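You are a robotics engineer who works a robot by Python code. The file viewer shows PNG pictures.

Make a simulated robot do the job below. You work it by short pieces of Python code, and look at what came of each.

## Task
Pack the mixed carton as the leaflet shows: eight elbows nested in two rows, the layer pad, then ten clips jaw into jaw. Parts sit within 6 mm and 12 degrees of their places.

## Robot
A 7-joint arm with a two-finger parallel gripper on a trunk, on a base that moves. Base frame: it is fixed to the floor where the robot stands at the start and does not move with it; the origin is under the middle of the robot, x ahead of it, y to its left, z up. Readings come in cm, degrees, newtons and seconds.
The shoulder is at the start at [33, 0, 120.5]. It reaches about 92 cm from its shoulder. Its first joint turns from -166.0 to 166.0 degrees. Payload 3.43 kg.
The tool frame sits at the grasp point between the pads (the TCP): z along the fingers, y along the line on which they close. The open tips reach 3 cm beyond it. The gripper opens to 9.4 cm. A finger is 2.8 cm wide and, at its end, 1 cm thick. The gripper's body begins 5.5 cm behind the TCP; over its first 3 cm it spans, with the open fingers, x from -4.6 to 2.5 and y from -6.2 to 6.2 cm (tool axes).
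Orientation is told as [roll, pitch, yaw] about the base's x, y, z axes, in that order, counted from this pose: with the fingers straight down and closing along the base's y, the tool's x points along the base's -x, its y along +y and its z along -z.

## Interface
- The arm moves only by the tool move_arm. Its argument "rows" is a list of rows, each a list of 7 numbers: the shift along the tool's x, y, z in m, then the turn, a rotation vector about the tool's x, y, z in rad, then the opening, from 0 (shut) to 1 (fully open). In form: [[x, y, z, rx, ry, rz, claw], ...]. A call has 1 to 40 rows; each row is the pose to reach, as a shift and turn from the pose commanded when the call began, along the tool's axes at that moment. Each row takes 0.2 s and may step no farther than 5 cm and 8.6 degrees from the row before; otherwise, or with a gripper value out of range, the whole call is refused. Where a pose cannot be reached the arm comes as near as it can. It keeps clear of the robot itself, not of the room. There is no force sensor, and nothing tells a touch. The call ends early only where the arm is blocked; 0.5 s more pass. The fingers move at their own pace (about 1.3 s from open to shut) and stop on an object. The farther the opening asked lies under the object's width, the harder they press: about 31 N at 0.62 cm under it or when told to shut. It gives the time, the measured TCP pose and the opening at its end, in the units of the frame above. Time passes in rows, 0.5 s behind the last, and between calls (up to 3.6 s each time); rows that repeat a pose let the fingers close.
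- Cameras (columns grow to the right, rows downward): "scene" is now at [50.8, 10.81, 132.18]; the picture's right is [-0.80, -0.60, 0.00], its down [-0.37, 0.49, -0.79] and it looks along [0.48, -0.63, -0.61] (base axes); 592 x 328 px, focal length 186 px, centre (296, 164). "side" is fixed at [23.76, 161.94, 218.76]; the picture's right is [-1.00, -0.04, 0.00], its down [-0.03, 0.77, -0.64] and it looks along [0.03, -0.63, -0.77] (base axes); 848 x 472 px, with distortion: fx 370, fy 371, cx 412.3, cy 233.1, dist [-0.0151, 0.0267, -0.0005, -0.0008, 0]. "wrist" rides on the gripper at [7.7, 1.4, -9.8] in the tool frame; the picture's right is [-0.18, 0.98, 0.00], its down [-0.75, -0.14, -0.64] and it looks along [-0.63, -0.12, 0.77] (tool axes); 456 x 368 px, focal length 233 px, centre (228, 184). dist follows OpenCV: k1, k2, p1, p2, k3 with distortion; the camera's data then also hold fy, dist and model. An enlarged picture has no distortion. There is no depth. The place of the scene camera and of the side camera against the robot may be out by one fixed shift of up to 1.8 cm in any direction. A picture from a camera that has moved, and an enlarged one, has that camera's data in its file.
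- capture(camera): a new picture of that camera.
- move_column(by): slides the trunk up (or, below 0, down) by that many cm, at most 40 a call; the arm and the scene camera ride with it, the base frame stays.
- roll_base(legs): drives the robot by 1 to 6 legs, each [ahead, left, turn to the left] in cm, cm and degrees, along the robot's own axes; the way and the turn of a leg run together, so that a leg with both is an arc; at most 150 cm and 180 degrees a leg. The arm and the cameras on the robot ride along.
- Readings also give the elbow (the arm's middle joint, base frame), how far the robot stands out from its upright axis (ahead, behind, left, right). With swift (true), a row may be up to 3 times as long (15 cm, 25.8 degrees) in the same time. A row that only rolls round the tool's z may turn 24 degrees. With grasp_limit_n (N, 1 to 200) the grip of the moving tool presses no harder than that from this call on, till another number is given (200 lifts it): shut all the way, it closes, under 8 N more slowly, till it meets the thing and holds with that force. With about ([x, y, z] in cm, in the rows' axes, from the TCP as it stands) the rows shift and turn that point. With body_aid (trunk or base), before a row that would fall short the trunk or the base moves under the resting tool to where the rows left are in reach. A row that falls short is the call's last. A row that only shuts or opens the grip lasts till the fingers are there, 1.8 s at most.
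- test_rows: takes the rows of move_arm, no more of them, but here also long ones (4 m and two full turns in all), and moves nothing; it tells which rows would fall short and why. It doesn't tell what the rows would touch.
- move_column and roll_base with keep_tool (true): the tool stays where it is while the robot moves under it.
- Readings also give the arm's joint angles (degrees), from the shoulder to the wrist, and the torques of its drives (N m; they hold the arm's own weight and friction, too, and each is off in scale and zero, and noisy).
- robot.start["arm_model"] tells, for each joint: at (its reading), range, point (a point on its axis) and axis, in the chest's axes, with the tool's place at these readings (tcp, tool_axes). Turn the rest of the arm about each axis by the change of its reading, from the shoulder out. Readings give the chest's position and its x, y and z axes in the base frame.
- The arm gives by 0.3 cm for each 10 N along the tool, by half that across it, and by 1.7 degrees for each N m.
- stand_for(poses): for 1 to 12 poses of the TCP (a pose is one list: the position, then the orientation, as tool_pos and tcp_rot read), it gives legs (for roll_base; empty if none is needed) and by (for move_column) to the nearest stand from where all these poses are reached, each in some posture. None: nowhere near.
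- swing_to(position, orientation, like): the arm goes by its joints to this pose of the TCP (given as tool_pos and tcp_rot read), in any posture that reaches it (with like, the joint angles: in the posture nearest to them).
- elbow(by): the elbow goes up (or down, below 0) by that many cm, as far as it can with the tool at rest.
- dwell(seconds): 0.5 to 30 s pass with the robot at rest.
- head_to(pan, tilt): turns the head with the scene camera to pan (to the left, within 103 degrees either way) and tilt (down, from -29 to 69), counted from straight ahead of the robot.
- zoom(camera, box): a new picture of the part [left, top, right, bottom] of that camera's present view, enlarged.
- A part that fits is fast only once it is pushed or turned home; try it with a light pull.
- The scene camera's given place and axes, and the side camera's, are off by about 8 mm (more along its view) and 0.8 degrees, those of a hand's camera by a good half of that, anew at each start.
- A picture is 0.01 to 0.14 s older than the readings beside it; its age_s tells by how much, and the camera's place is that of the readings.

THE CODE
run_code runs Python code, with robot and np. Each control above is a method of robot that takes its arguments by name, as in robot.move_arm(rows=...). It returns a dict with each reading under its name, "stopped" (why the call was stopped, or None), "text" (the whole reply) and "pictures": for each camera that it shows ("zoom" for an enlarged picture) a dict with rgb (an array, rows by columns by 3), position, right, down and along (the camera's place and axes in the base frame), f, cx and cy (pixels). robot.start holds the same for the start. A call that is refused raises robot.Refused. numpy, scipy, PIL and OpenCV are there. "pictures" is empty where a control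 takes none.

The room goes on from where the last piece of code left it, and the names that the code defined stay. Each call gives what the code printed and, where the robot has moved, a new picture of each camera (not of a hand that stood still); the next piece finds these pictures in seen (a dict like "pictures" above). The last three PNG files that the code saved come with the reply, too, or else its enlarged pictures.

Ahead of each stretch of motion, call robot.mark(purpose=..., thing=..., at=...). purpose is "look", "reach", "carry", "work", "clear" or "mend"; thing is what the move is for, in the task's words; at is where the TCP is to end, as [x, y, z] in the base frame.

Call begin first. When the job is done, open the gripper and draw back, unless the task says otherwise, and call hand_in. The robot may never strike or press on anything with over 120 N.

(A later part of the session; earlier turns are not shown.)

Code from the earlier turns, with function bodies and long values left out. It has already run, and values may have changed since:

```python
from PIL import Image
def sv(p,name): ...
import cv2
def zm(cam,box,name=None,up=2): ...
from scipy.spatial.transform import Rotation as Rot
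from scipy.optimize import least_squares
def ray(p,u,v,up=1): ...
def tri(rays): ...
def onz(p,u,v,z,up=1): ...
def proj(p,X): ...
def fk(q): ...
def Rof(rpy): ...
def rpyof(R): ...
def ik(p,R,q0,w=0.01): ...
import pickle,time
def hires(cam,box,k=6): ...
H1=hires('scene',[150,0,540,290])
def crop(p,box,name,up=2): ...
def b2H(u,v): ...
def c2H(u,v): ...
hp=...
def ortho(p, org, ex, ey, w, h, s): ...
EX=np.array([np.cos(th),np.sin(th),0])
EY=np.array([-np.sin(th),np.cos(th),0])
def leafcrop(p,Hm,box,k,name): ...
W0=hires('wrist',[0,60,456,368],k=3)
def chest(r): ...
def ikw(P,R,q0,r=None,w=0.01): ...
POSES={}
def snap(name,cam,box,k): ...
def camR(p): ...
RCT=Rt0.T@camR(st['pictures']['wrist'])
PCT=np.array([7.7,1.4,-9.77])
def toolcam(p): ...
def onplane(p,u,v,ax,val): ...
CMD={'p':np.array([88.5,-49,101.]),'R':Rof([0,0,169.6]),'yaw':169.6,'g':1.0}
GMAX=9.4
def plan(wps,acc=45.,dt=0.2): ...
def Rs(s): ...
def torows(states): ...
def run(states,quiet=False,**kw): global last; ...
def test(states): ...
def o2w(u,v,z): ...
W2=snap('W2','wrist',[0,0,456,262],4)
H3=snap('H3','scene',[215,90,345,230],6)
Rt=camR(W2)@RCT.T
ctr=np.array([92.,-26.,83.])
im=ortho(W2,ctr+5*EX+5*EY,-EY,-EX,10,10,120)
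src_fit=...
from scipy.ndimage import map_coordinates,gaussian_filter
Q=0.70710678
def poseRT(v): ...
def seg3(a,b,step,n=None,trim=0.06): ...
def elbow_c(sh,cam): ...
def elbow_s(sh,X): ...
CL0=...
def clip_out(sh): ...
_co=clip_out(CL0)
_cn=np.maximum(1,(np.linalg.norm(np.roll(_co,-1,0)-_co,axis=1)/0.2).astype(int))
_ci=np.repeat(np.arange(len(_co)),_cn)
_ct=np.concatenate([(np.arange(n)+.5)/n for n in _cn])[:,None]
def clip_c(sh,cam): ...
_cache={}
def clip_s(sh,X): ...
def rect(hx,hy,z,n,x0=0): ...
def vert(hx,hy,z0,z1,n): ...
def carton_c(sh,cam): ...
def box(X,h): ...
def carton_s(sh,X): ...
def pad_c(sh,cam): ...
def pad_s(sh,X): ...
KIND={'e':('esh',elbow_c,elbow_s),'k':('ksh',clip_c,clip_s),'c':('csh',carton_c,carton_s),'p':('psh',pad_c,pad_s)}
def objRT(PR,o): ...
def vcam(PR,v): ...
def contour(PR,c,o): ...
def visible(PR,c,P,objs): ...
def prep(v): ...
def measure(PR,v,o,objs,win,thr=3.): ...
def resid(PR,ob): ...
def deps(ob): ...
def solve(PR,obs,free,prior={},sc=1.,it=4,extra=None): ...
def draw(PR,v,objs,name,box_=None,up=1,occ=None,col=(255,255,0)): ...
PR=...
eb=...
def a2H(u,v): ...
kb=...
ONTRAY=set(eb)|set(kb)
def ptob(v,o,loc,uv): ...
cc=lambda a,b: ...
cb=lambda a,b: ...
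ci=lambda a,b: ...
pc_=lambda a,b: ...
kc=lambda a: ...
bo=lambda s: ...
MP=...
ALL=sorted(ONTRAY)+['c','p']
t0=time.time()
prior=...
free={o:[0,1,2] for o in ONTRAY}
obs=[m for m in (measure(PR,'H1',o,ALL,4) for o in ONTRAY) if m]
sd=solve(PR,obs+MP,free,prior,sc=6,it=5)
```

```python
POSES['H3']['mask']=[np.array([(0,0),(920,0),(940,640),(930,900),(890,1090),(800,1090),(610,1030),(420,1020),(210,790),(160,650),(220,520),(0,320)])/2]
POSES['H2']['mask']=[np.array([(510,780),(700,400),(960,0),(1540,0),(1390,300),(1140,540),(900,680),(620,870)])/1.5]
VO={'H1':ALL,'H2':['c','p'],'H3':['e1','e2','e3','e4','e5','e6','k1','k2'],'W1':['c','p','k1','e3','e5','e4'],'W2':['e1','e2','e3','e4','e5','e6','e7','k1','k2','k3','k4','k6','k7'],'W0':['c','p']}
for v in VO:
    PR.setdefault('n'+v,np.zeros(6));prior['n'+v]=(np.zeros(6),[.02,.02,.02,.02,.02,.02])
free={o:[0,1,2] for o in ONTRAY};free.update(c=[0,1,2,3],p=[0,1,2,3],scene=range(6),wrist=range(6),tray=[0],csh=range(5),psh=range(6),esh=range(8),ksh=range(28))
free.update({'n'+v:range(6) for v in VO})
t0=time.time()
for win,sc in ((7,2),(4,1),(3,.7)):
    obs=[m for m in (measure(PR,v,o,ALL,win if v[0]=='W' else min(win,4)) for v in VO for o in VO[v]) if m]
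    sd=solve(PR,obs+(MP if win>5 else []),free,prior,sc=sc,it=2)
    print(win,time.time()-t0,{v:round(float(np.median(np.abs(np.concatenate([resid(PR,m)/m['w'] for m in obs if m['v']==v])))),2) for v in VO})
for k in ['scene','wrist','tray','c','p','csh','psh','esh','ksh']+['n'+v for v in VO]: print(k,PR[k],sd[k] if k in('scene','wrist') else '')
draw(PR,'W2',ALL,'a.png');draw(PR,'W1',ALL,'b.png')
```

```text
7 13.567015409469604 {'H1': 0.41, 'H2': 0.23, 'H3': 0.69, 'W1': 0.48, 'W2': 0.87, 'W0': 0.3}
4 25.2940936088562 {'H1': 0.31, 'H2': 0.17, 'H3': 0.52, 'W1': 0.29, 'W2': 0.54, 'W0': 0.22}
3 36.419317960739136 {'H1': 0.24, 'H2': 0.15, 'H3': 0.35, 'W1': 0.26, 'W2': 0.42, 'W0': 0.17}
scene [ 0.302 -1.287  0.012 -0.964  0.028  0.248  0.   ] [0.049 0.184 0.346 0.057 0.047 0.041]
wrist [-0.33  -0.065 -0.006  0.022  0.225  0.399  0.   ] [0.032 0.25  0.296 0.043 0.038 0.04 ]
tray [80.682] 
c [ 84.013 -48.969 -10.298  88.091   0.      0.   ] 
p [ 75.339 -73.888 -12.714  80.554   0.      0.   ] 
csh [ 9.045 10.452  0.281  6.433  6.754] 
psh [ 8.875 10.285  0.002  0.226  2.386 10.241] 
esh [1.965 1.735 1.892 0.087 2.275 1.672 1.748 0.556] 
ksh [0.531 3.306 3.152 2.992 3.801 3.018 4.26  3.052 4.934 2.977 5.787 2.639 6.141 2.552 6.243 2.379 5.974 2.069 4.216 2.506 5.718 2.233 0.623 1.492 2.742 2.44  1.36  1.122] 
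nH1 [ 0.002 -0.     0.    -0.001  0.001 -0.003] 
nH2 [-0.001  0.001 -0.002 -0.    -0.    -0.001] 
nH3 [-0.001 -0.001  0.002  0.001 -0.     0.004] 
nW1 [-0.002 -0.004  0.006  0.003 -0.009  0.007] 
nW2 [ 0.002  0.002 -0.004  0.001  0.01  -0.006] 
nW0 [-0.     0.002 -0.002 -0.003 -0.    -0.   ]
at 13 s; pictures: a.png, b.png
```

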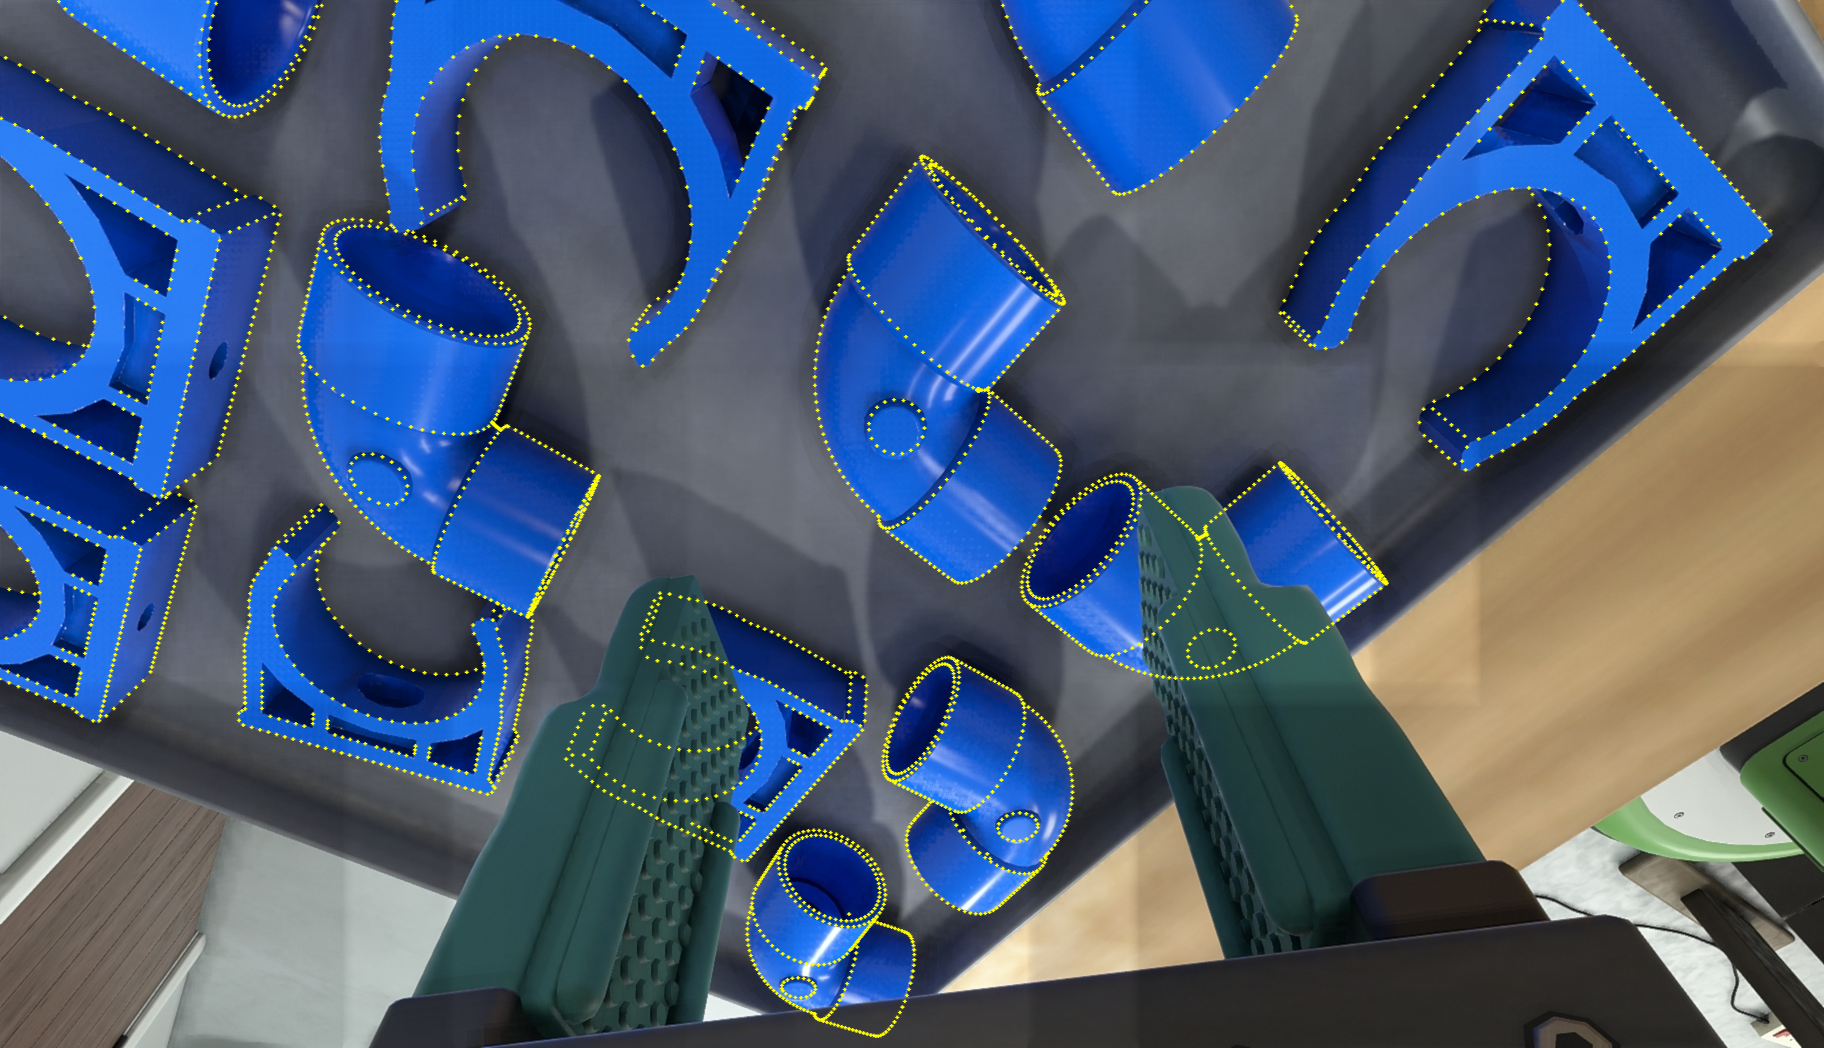

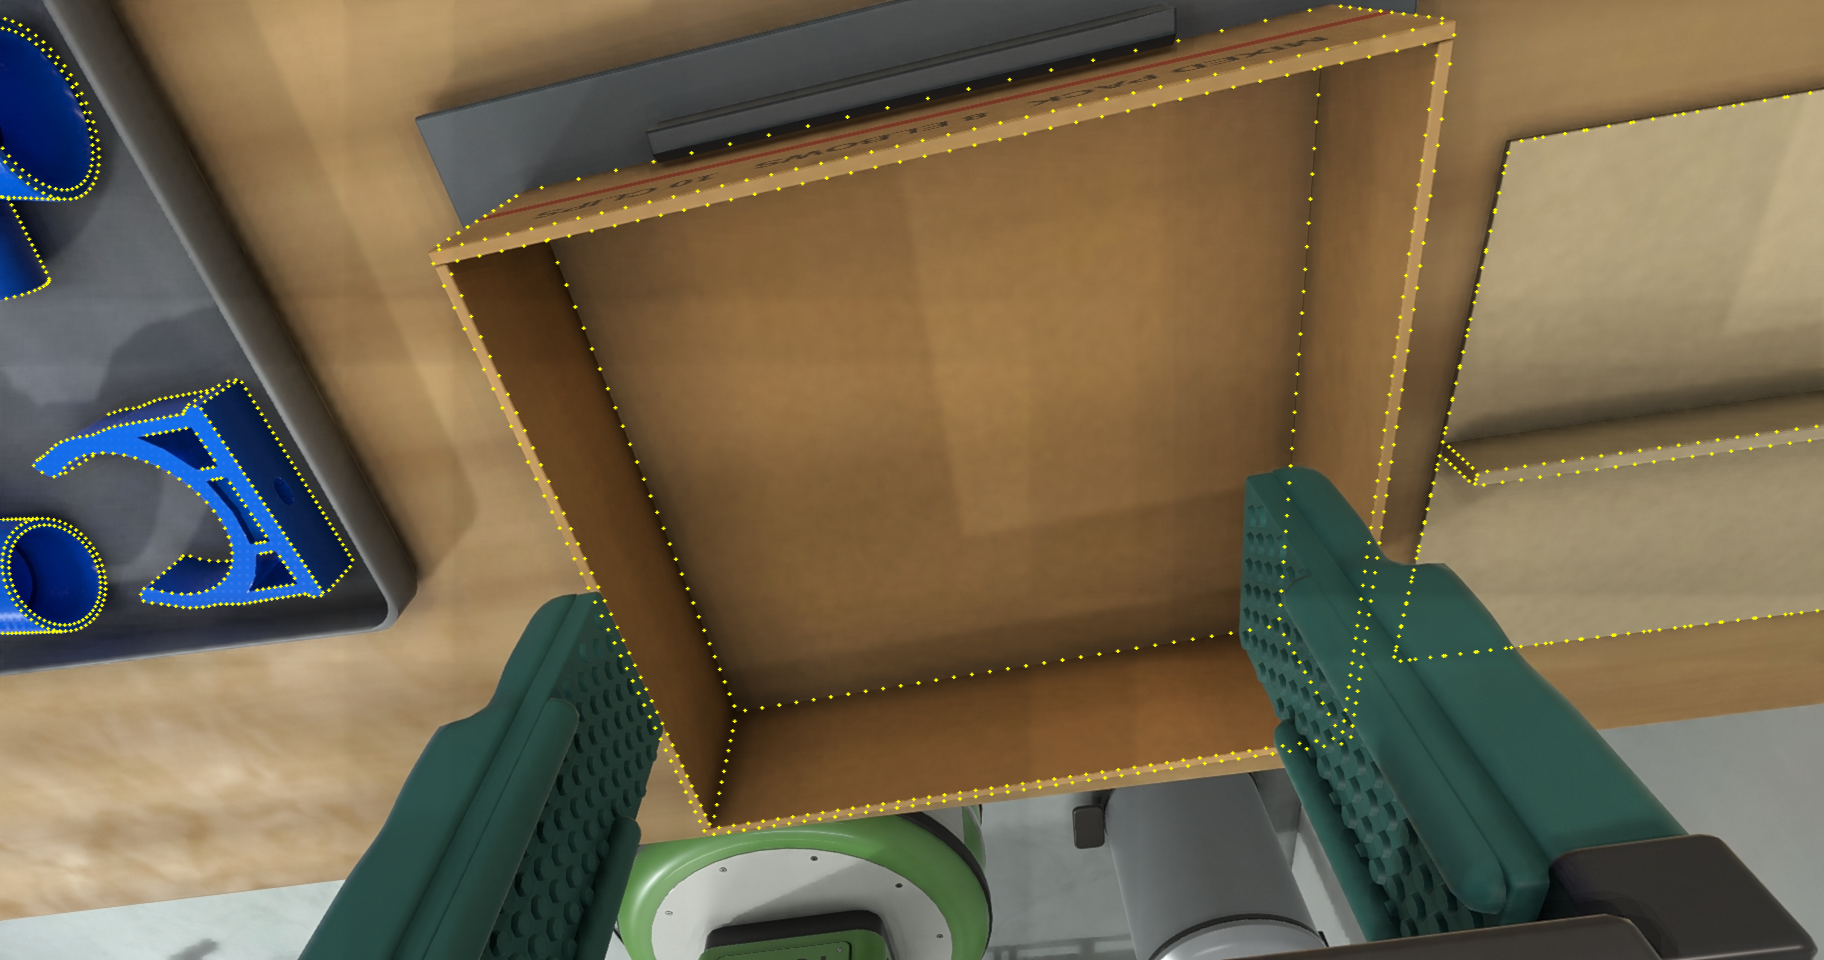

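```python
src2=r'''
def elbow_c(sh,cam):
    Rb,rt,rs,a0,a1,rin,zb,rb,rs1,ch=sh
    P=[];T=[];Z=np.array([0,0,1.])
    ph=np.linspace(0,2*np.pi,56,endpoint=False)[:,None]
    for k in (1,-1):
        d=np.array([-Q,k*Q,0]);e=np.array([Q,k*Q,0])
        for a,r in ((a1-ch,rs1-0.005),(a1,rin),(a0,rs-0.005)):
            P.append(Rb*e+a*d+r*(np.cos(ph)*e+np.sin(ph)*Z));T.append(-np.sin(ph)*e+np.cos(ph)*Z)
        w=cam-Rb*e;b=np.arctan2(w@Z,w@e);g=np.arccos(min(rs/np.hypot(w@Z,w@e),1))
        for s in (1,-1):
            n=np.cos(b+s*g)*e+np.sin(b+s*g)*Z
            p,t=seg3(Rb*e+a0*d+rs*n,Rb*e+(a1-ch)*d+rs1*n,0,14);P.append(p);T.append(t)
    th=np.radians(np.linspace(-43,43,34))[:,None]
    e=np.c_[np.cos(th),np.sin(th),0*th];w=cam-Rb*e;we=(w*e).sum(1)[:,None];wz=w[:,2:3]
    b=np.arctan2(wz,we);g=np.arccos(np.minimum(rt/np.hypot(wz,we),1))
    for s in (1,-1):
        p=Rb*e+rt*(np.cos(b+s*g)*e+np.sin(b+s*g)*Z);t=np.gradient(p,axis=0);P.append(p);T.append(t/(np.linalg.norm(t,axis=1)[:,None]+1e-9))
    ph=ph[::3]
    P.append(np.c_[Rb+rb*np.cos(ph),rb*np.sin(ph),zb+0*ph]);T.append(np.c_[-np.sin(ph),np.cos(ph),0*ph])
    return np.vstack(P),np.vstack(T)
def elbow_s(sh,X):
    Rb,rt,rs,a0,a1,rin,zb,rb,rs1,ch=sh
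    u=X[...,0];v=np.abs(X[...,1]);z=X[...,2]
    a=Q*(v-u);r=Q*(u+v)
    rho=np.hypot(r-Rb,z)
    ds=np.maximum(np.maximum(rho-(rs+(rs1-rs)*(a-a0)/(a1-a0)),rin-rho),np.maximum(a0-a,a-a1+max(ch,0)))
    dt=np.maximum(np.hypot(np.hypot(u,v)-Rb,z)-rt,a-a0)
    return np.minimum(ds,dt)
KIND['e']=('esh',elbow_c,elbow_s)
'''
exec(src2)
PR['esh']=np.r_[PR['esh'],1.85,0.02];PR['esh'][5]=1.62;prior['esh']=(PR['esh'].copy(),[.2]*9+[.02]);free['esh']=range(10)
PR['psh'][2]=0.2;PR['p'][3]+=0.08;prior['psh']=(PR['psh'].copy(),[.3,.3,.02,.3,.3,.3])
for win,sc in ((5,1.5),(3,.7),(3,.6)):
    obs=[m for m in (measure(PR,v,o,ALL,win if v[0]=='W' else min(win,3)) for v in VO for o in VO[v]) if m]
    sd=solve(PR,obs,free,prior,sc=sc,it=3)
    print(win,{v:round(float(np.median(np.abs(np.concatenate([resid(PR,m)/m['w'] for m in obs if m['v']==v])))),2) for v in VO})
for k in ['scene','wrist','tray','c','p','csh','psh','esh','ksh']+['n'+v for v in VO]: print(k,PR[k],sd[k] if k in('scene','wrist') else '')
draw(PR,'W2',ALL,'a.png',[780,140,1180,620],3)
def hand(v):
    p=POSES[v];Rt=camR(p)@RCT.T;return Rt,p['position']-Rt@PCT
def toolcam(v):
    c=vcam(PR,v);Rt,t=hand(v)
    q=dict(c);q.update(position=Rt.T@(c['position']-t),right=Rt.T@c['right'],down=Rt.T@c['down'],along=Rt.T@c['along']);return q
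for v,g,L in (('W1',4.69,[(1246,477),(1241,640),(598,592),(663,725)]),('W2',3.22,[(1138,497),(1143,660),(695,576),(748,712)])):
    Wt=toolcam(v);print(Wt['position'])
    for uv,y in zip(L,(g,g,-g,-g)): print(v,onplane(Wt,*uv,1,y))
crop(W2,[560,440,860,800],'b.png',4);crop(W2,[1080,440,1380,800],'c.png',4)
```

```text
5 {'H1': 0.21, 'H2': 0.18, 'H3': 0.28, 'W1': 0.27, 'W2': 0.36, 'W0': 0.18}
3 {'H1': 0.19, 'H2': 0.16, 'H3': 0.23, 'W1': 0.25, 'W2': 0.3, 'W0': 0.14}
3 {'H1': 0.18, 'H2': 0.16, 'H3': 0.22, 'W1': 0.24, 'W2': 0.29, 'W0': 0.14}
scene [ 0.305 -1.292  0.025 -0.954  0.03   0.249  0.   ] [0.049 0.184 0.346 0.056 0.047 0.041]
wrist [-0.324 -0.09  -0.026 -0.019  0.222  0.399  0.   ] [0.031 0.25  0.296 0.04  0.037 0.04 ]
tray [80.701] 
c [ 84.024 -48.978 -10.302  88.095   0.      0.   ] 
p [ 75.349 -73.883 -12.698  80.573   0.      0.   ] 
csh [ 9.047 10.451  0.281  6.432  6.751] 
psh [ 8.87  10.281  0.199  0.226  2.374 10.228] 
esh [1.942 1.732 1.903 0.11  2.274 1.65  1.835 0.513 1.899 0.036] 
ksh [0.532 3.306 3.152 2.993 3.801 3.017 4.259 3.052 4.933 2.976 5.786 2.639 6.139 2.551 6.24  2.376 5.975 2.069 4.214 2.504 5.716 2.228 0.625 1.491 2.742 2.44  1.36  1.122] 
nH1 [ 0.002 -0.001 -0.    -0.     0.    -0.002] 
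nH2 [-0.001  0.    -0.003  0.     0.    -0.001] 
nH3 [-0.001  0.     0.003 -0.001 -0.001  0.003] 
nW1 [-0.002 -0.006  0.007  0.003 -0.01   0.007] 
nW2 [ 0.001  0.005 -0.006 -0.002  0.01  -0.007] 
nW0 [-0.     0.001 -0.001 -0.001 -0.     0.   ] 
[ 7.844  1.096 -9.723]
W1 [1.537 4.69  2.431]
W1 [-1.149  4.69   2.33 ]
W1 [ 1.641 -4.69   2.186]
W1 [-1.003 -4.69   2.272]
[ 7.844  1.098 -9.74 ]
W2 [1.513 3.22  2.427]
W2 [-1.389  3.22   2.507]
W2 [ 1.59  -3.22   2.231]
W2 [-1.008 -3.22   2.25 ]
at 13 s; pictures: a.png, b.png, c.png
```

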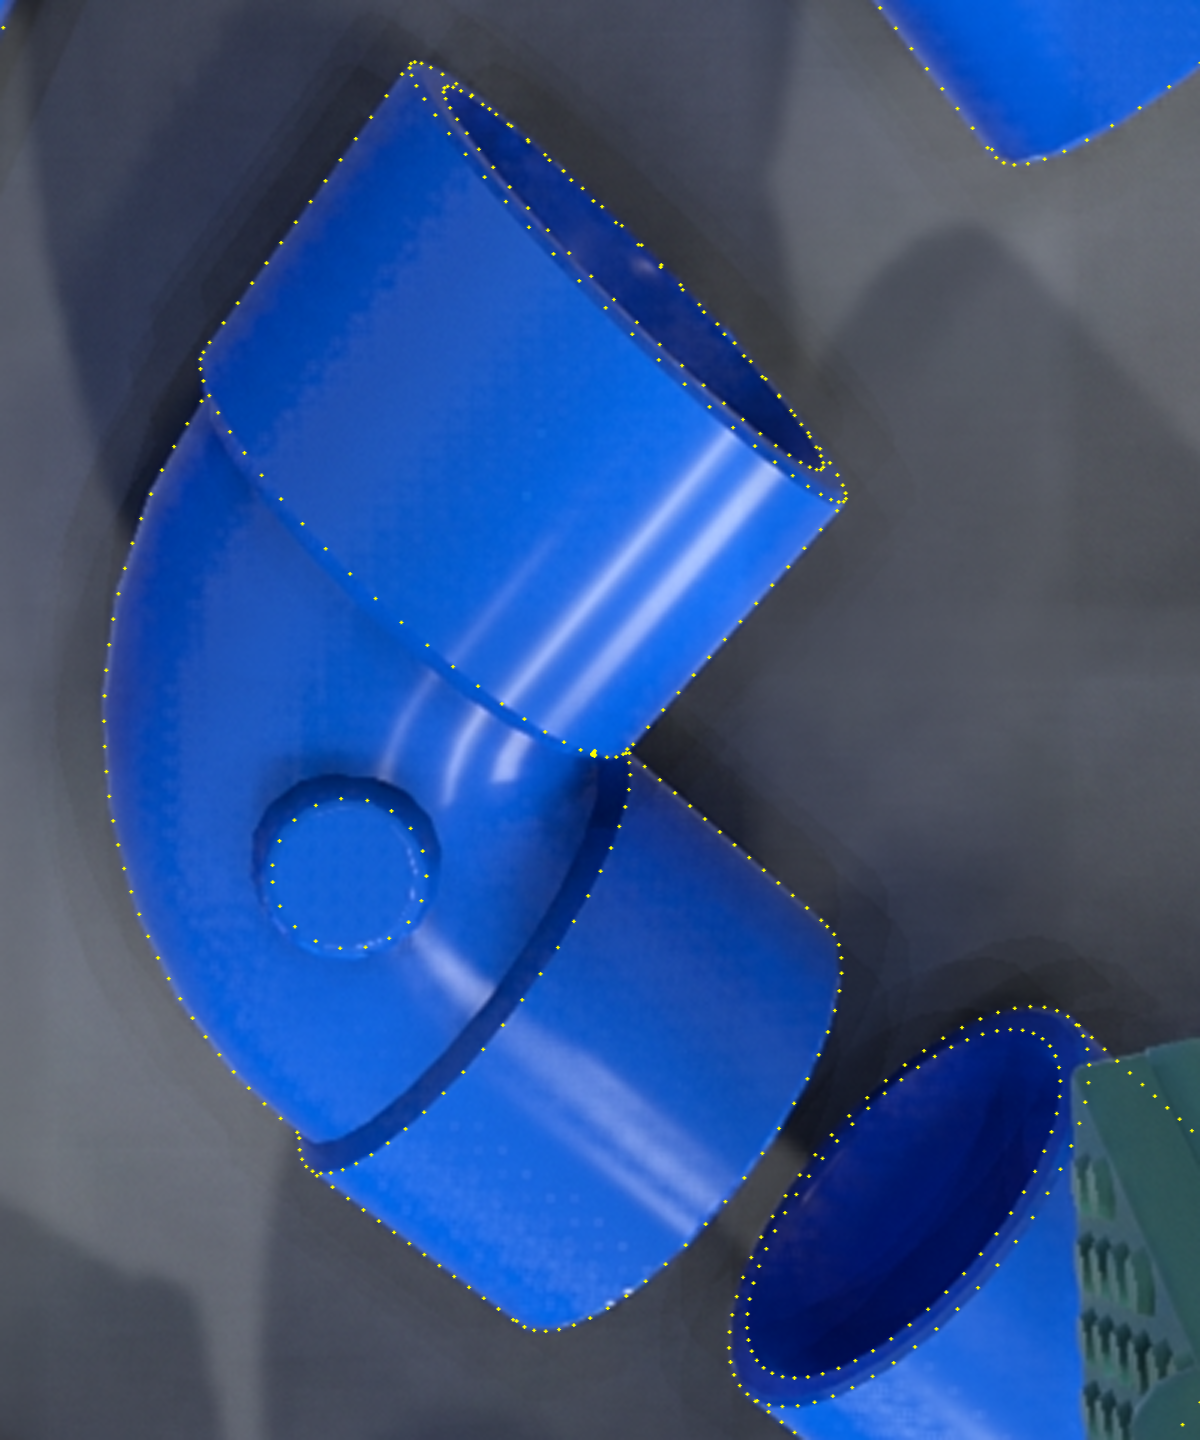

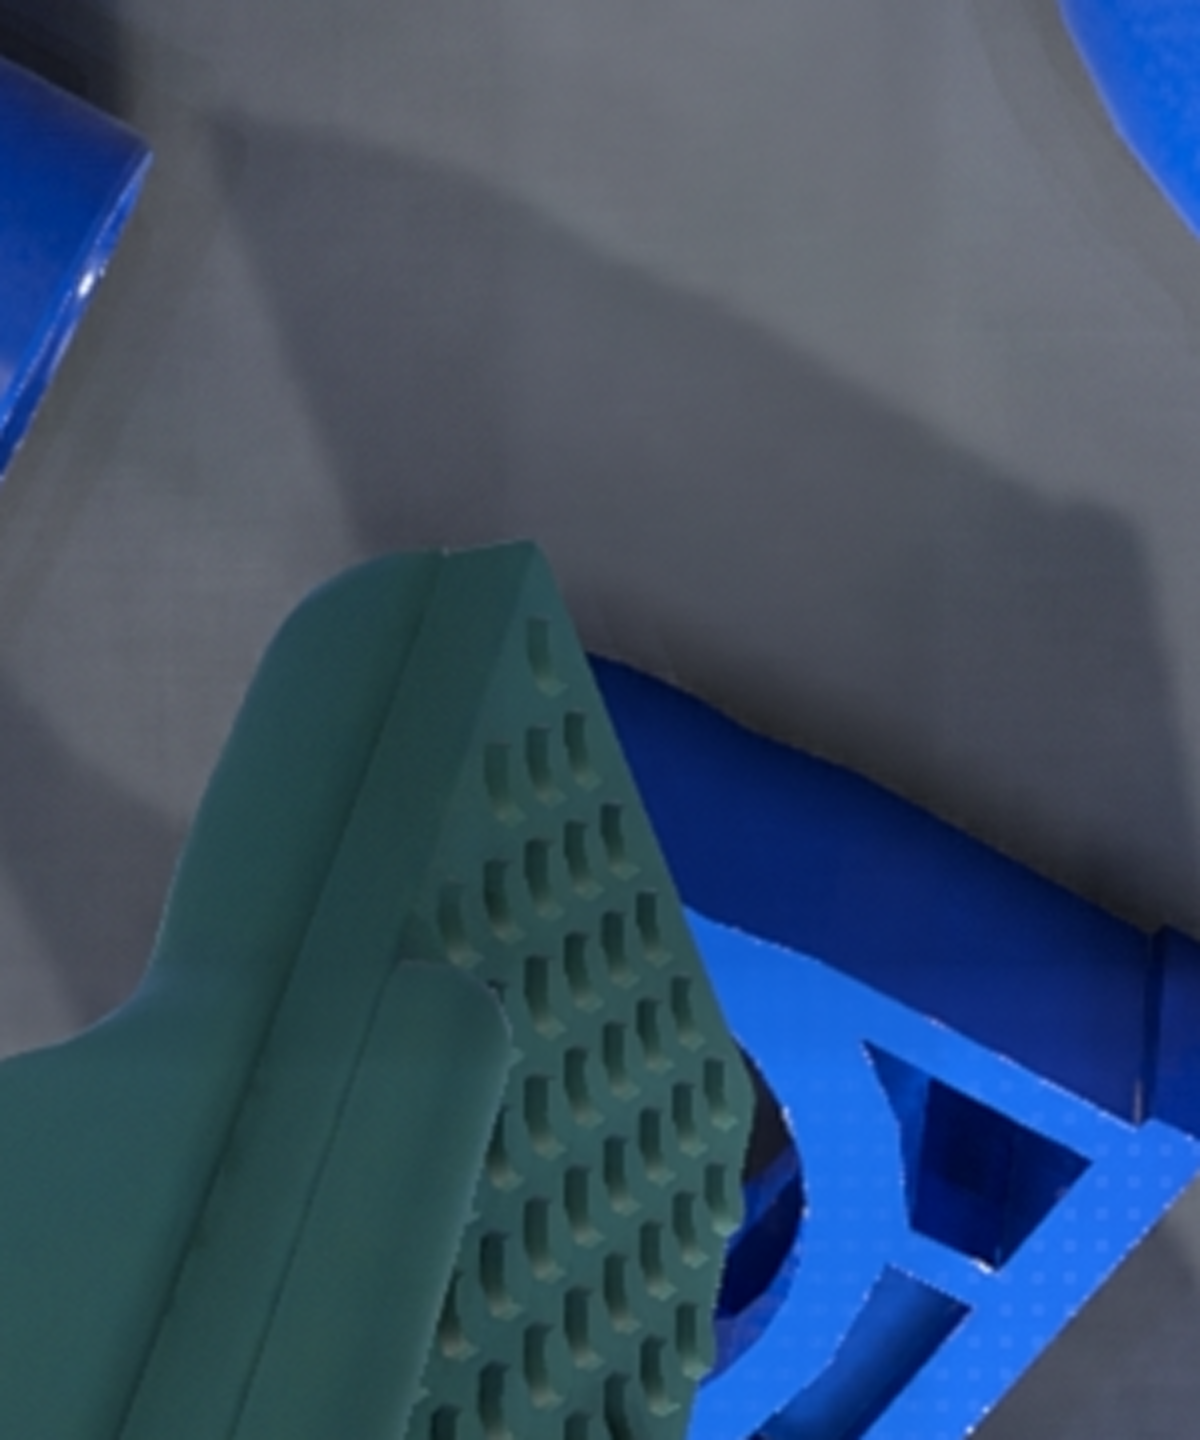

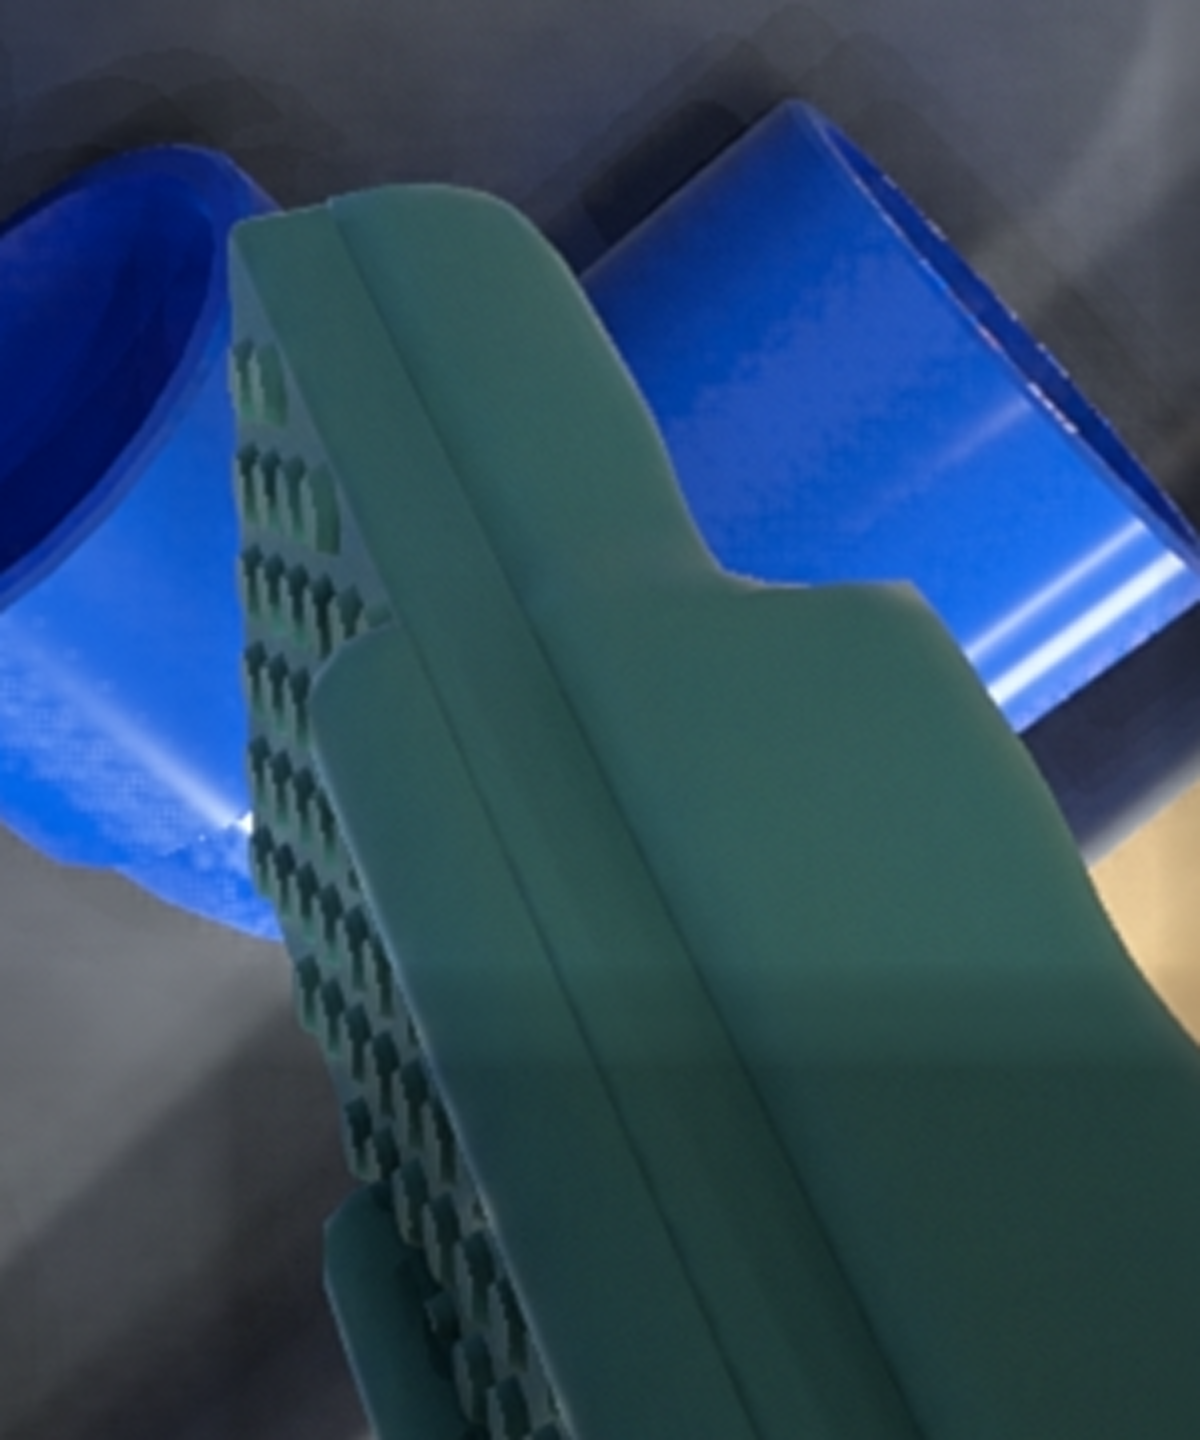

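```python
def mosaic(items,name,up=6,hw=40):
    ims=[]
    for v,(u,w) in items:
        u=int(u);w=int(w);im=cv2.resize(POSES[v]['rgb'][w-hw:w+hw,u-hw:u+hw],None,fx=up,fy=up,interpolation=cv2.INTER_CUBIC)
        im=np.clip((im/255.)**0.7*255,0,255).astype(np.uint8)
        cv2.drawMarker(im,(hw*up,hw*up),(255,0,0),cv2.MARKER_CROSS,14,1);ims.append(im)
    while len(ims)%4: ims.append(0*ims[0])
    Image.fromarray(np.vstack([np.hstack(ims[i:i+4]) for i in range(0,len(ims),4)])).save(name)
mosaic([('W1',(1246,477)),('W1',(1241,640)),('W1',(598,592)),('W1',(663,725)),('W2',(1138,495)),('W2',(1143,660)),('W2',(694,575)),('W2',(748,712)),('H2',(595,443)),('H2',(349,522)),('H2',(408,569)),('H3',(428,542))],'a.png',up=6,hw=36)
```

```text
at 13 s; pictures: a.png
```

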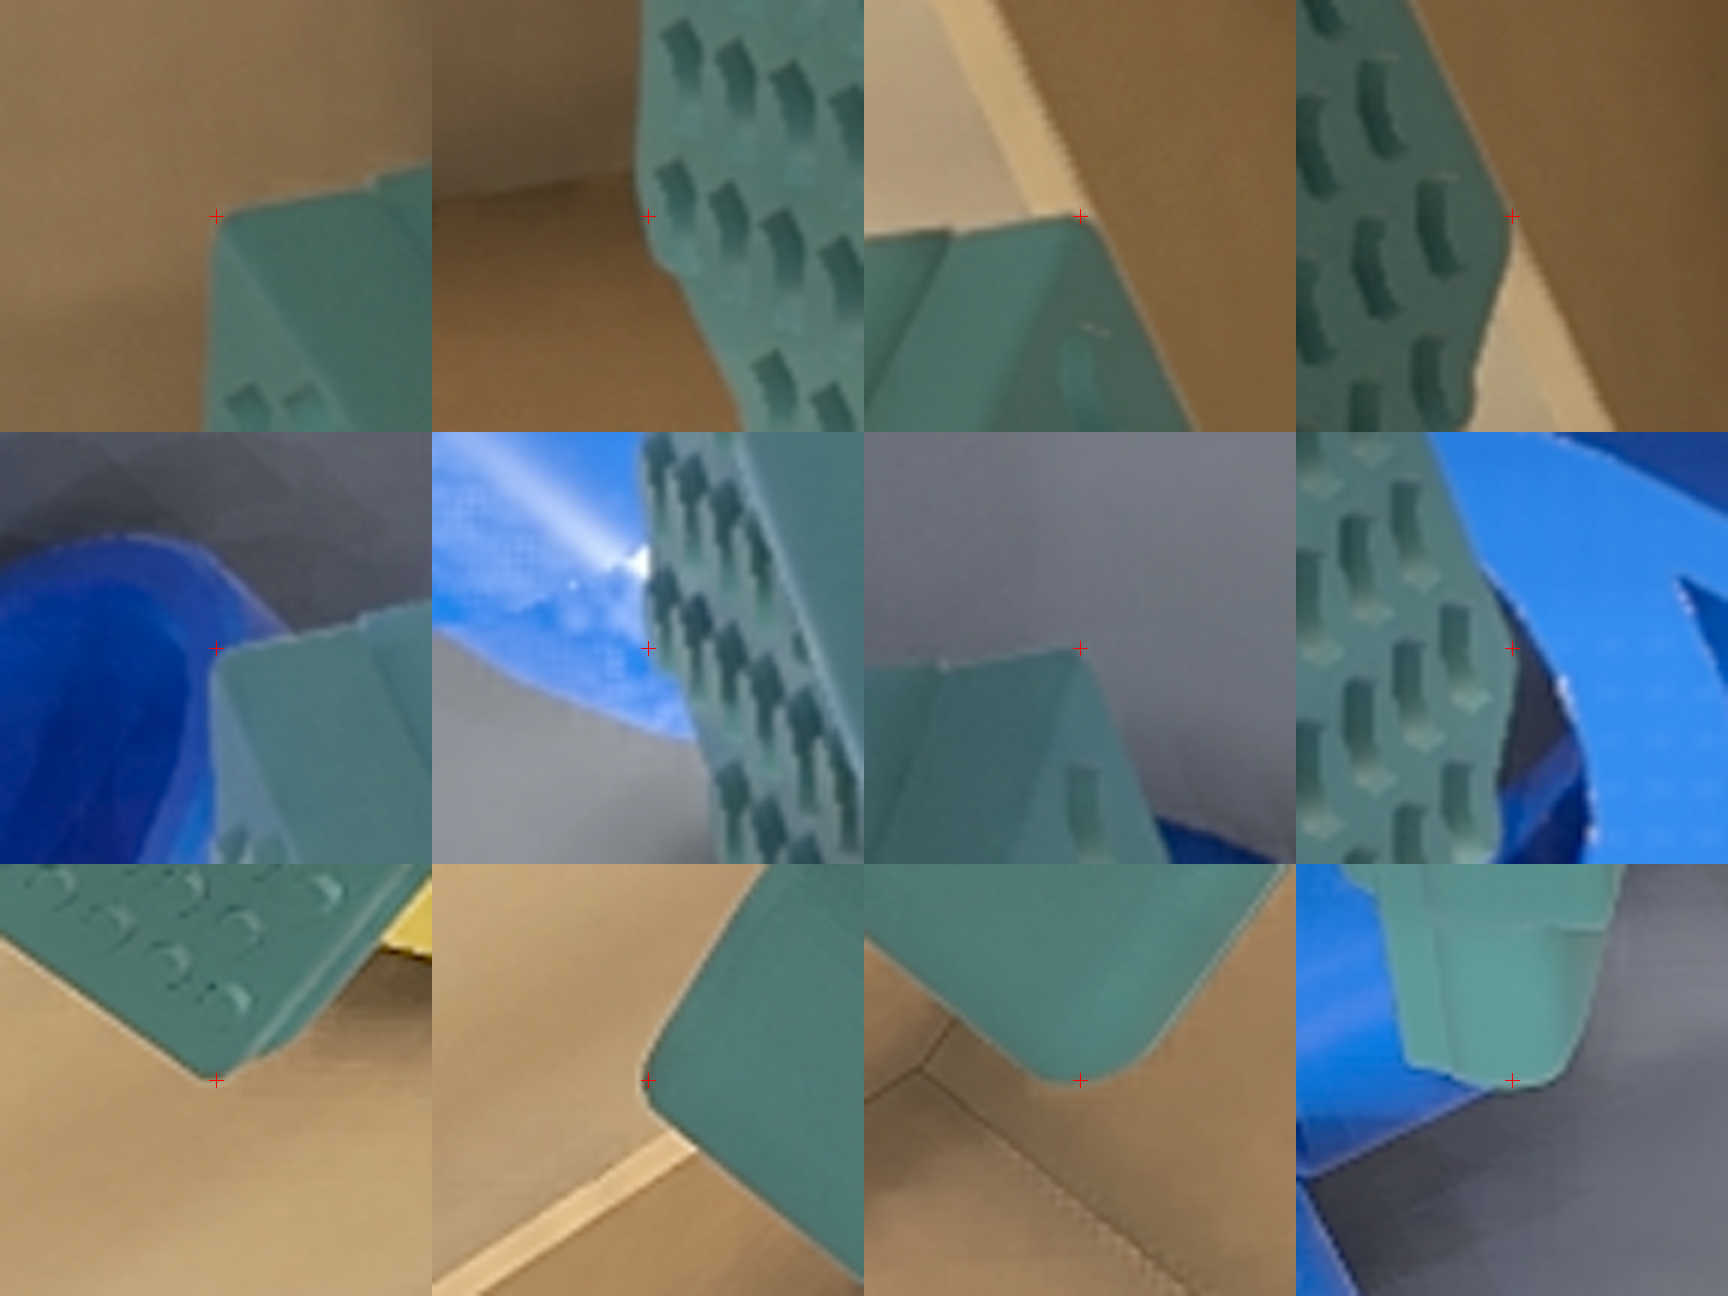

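```python
H2c=vcam(PR,'H2');H3c=vcam(PR,'H3');W1t=toolcam('W1');W2t=toolcam('W2');Rt1,t1=hand('W1');Rt2,t2=hand('W2')
def f(x):
    x0,y0,w,dy,z,g2=x;res=[]
    for Wt,g,L in ((W1t,4.69,[(1246,477),(1238.7,636),(600,591),(664,727)]),(W2t,g2,[(1137,496),(1142,654),(695,574.3),(750,712)])):
        for uv,(sx,sy) in zip(L,((1,1),(-1,1),(1,-1),(-1,-1))):
            res+=list((proj(Wt,[x0+sx*w,y0+sy*(g+dy),z])-uv)*(1 if sx>0 else .4))
    res+=list(proj(H2c,t1+Rt1@[x0-w,y0+4.69+dy,z])-[595,444.3])
    res+=list(proj(H3c,t2+Rt2@[x0-w,y0+g2+dy,z])-[410.5,538.7])
    res.append((g2-3.21)/0.02)
    return np.array(res)
s=least_squares(f,[0,0,1.35,0.1,2.7,3.2]);print(s.x,s.fun.round(1))
for v in ('W1','W2'): print(v,hand(v)[1],rpyof(hand(v)[0]))
for o in sorted(ONTRAY): print(o,PR[o][:3])
```

```text
[ 0.078 -0.053  1.366  0.098  2.589  3.191] [-0.2  0.7  0.1  0.6  0.5 -0.3  0.1  0.1  0.1  0.1  0.3 -0.9 -0.4 -0.8 -0.6  0.5 -0.5 -1.1 -0.2  1.  -1. ]
W1 [ 88.528 -49.088 100.926] [  0.144  -0.146 169.643]
W2 [101.196 -17.578  92.884] [ -0.058  -0.091 122.167]
e1 [96.709 -0.345 38.189]
e2 [  96.381   -7.514 -146.977]
e3 [ 93.894 -17.407 115.732]
e4 [100.207 -18.816  26.802]
e5 [100.087 -27.44   21.753]
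e6 [109.899 -14.09   33.161]
e7 [115.81  -22.678  28.961]
e8 [127.076 -16.78  115.076]
k1 [ 90.751 -27.722  78.349]
k10 [ 120.471  -29.779 -115.453]
k2 [100.403  -6.089 -14.168]
k3 [112.128  -3.169 -92.748]
k4 [108.465 -23.286  80.117]
k5 [108.526 -28.018 -16.712]
k6 [118.072  -5.19  -15.261]
k7 [115.812 -13.081 -14.493]
k8 [125.664  -6.588 -16.86 ]
k9 [ 127.471  -25.208 -201.836]
at 13 s; pictures: none, as the robot has not moved
```

```python
for nm,uv in [('R outer tip',(1330,483)),('R step in',(1380,545)),('R step out',(1447,566)),('R upper',(1520,650)),('R base',(1688,834)),('L outer tip',(535,615)),('L step in',(492,700)),('L step out',(441,726)),('L up',(375,840))]:
    print(nm,onplane(W1t,*uv,0,1.3)-[0,-0.053,0])
FOFF=np.array([0.07,-0.05,0]);TIP=2.62;SAG=0.10
def finger_pts(g):
    P=[]
    for s in (1,-1):
        for z0,z1,th_ in ((TIP-2.7,TIP,1.05),(TIP-7.2,TIP-2.7,1.6)):
            x,y,z=np.meshgrid(np.linspace(-1.4,1.4,15),np.linspace(0,th_,6),np.linspace(z0,z1,14))
            P.append(np.c_[x.ravel(),s*(g/2+y.ravel()),z.ravel()])
    return np.vstack(P)+FOFF
def clearance(hp_,yaw,g,objs):
    X=finger_pts(g)@Rof([0,0,yaw]).T+hp_;out={}
    for o in objs:
        R,t=objRT(PR,o);k=KIND[o[0]]
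        if np.linalg.norm(t[:2]-hp_[:2])<16: out[o]=round(float(k[2](PR[k[0]],(X-t)@R).min()),2)
    return dict(sorted(out.items(),key=lambda a:a[1])[:3])
def egrasp(o,add,depth):
    R,t=objRT(PR,o);yaw=PR[o][2]+add;yaw=(yaw-30)%360+30
    c=t+R@[1.17,0,0];h=c-Rof([0,0,yaw])@FOFF;h[2]=t[2]-depth+TIP
    return h,yaw
# tray rim corners from the head picture
c1=vcam(PR,'H1');TR=[onz(c1,*a2H(*uv),82.7) for uv in ((497,1556),(1548,858),(935,72),(85,440))];print(np.array(TR))
for o in sorted(eb):
    h,yaw=egrasp(o,90,0.5);print(o,h,round(yaw,1),clearance(h,yaw,6.2,list(ONTRAY)))
```

```text
R outer tip [1.3   5.841 2.292]
R step in [1.3   5.839 0.535]
R step out [ 1.3    6.334 -0.146]
R upper [ 1.3    6.318 -1.859]
R base [ 1.3    6.348 -4.48 ]
L outer tip [ 1.3   -5.874  2.458]
L step in [ 1.3   -5.803  0.314]
L step out [ 1.3   -6.377 -0.107]
L up [ 1.3   -6.344 -2.191]
[[ 94.048   6.391  82.7  ]
 [ 85.491 -28.792  82.7  ]
 [125.889 -38.653  82.7  ]
 [134.92   -3.642  82.7  ]]
e1 [97.546  0.402 84.724] 128.2 {'e1': 0.42, 'e2': 1.24, 'k3': 1.69}
e2 [95.48  -8.184 84.724] 303.0 {'e2': 0.42, 'k2': 0.5, 'e1': 1.58}
e3 [ 93.345 -16.429  84.724] 205.7 {'e3': 0.42, 'k1': 1.45, 'e4': 1.55}
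e4 [101.175 -18.248  84.724] 116.8 {'e4': 0.42, 'k4': 0.83, 'e3': 1.11}
e5 [101.101 -26.96   84.724] 111.8 {'e5': 0.42, 'k4': 1.61, 'k1': 1.69}
e6 [110.798 -13.419  84.724] 123.2 {'e6': 0.42, 'k4': 0.69, 'k3': 0.78}
e7 [116.756 -22.074  84.724] 119.0 {'e7': 0.42, 'k4': 0.78, 'k5': 1.05}
e8 [126.538 -15.795  84.724] 205.1 {'e8': 0.42, 'k7': 1.12, 'k8': 1.3}
at 13 s; pictures: none, as the robot has not moved
```

```python
UP=np.array([0,0,1.])
def state(): return np.r_[CMD['p'],CMD['yaw'],CMD['g']*GMAX,CMD.get('tilt',np.zeros(3))]
def withg(s,g): s=s.copy();s[4]=g;return s
def mark(purpose,thing,at): robot.mark(purpose=purpose,thing=thing,at=[round(float(x),1) for x in at])
h,yaw=egrasp('e4',90,0.5);hc=h+SAG*UP
st_=plan([dict(p=hc+4*UP,yaw=yaw,g=6.1,v=12,r=2),dict(p=hc,v=8)])
st_.append(withg(st_[-1],0))
mark('reach','first elbow',hc)
r=run(st_,grasp_limit_n=15)
W3=snap('W3','wrist',[110,40,370,250],4)
print(hand('W3')[1],rpyof(hand('W3')[0]),h)
draw(PR,'W3',ALL,'a.png',up=1.5)
```

```text
t 19.6 rows 7 cmd [101.175 -18.248  84.824 116.802   0.   ] got [101.45, -17.84, 87.05] [-2.8, -1.4, 116.7] gap 2.41 q [47.2, 76.0, -102.1, 115.4, -108.2, 82.4, 123.0] stopped None
[101.405 -17.892  87.104] [ -2.81   -1.418 116.593] [101.175 -18.248  84.724]
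at 22 s; pictures: scene, wrist, side, a.png
```

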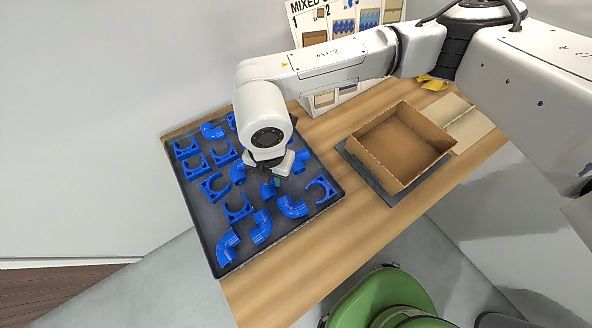

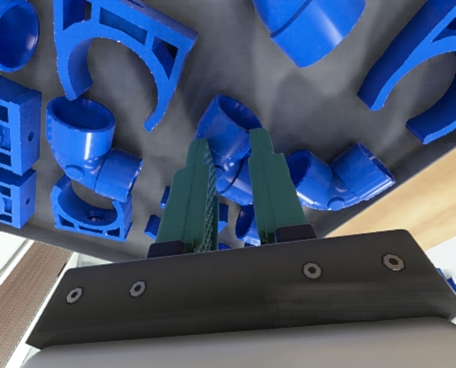

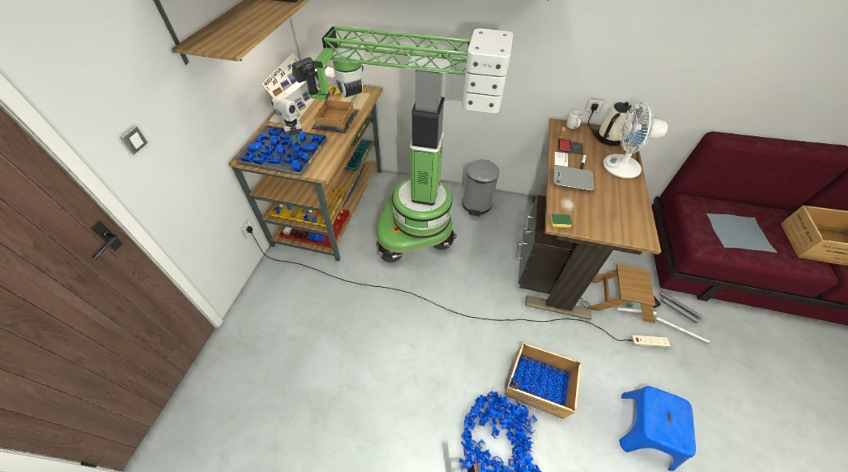

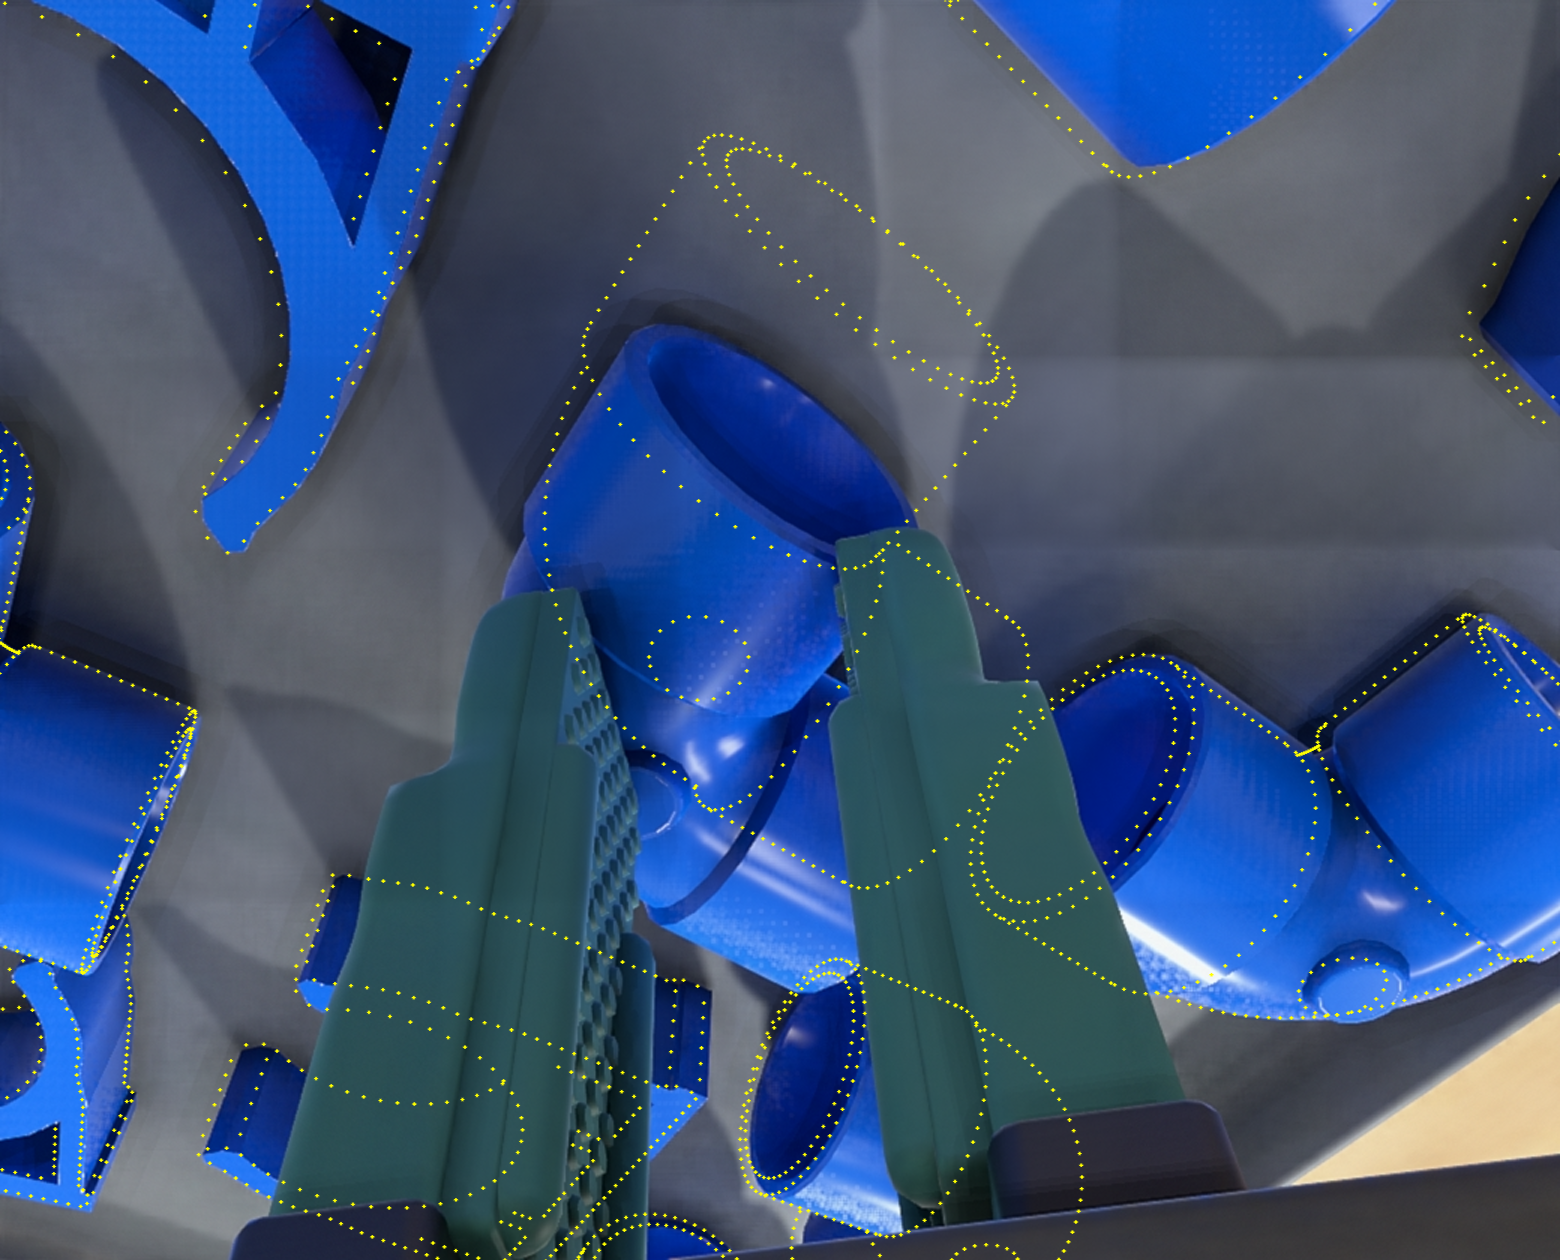

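```python
print(r['text'])
print(np.array(st_))
H4=snap('H4','scene',[235,140,333,222],6)
crop(H4,[0,0,588,492],'b.png',3)
```

```text
time_s: 19.6
tool_pos: [101.45, -17.84, 87.05]
tcp_rot: [-2.8, -1.4, 116.7]
finger_gap: 2.41
joint angles: [47.2, 76.0, -102.1, 115.4, -108.2, 82.4, 123.0]
joint torques: [3.0, 7.38, -11.24, -3.01, -1.96, 3.7, 0.12]
elbow: [87.01, -48.63, 111.24]
joints allow a turn about the tool's z of: [70.0, -300.0]
trunk travel left (down, up): [-40.4, 20.6]
robot x, y, heading: [32.28, -14.14, -11.0]
stands out: [78.8, 45.1, 33.6, 33.7]
chest position: [64.66, -19.95, 121.1]
chest axes: [[0.9823, -0.1871, 0.0009], [0.1871, 0.9823, 0.0], [-0.0008, 0.0002, 1.0]]
head pan, tilt: [-34.9, 63.1]
[[101.169 -17.708  92.222 121.031   6.344   0.      0.      0.   ]
 [101.172 -18.027  90.162 118.532   6.2     0.      0.      0.   ]
 [101.174 -18.209  88.239 117.111   6.118   0.      0.      0.   ]
 [101.175 -18.248  86.632 116.802   6.1     0.      0.      0.   ]
 [101.175 -18.248  85.297 116.802   6.1     0.      0.      0.   ]
 [101.175 -18.248  84.824 116.802   6.1     0.      0.      0.   ]
 [101.175 -18.248  84.824 116.802   0.      0.      0.      0.   ]]
at 24 s; pictures: b.png
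```

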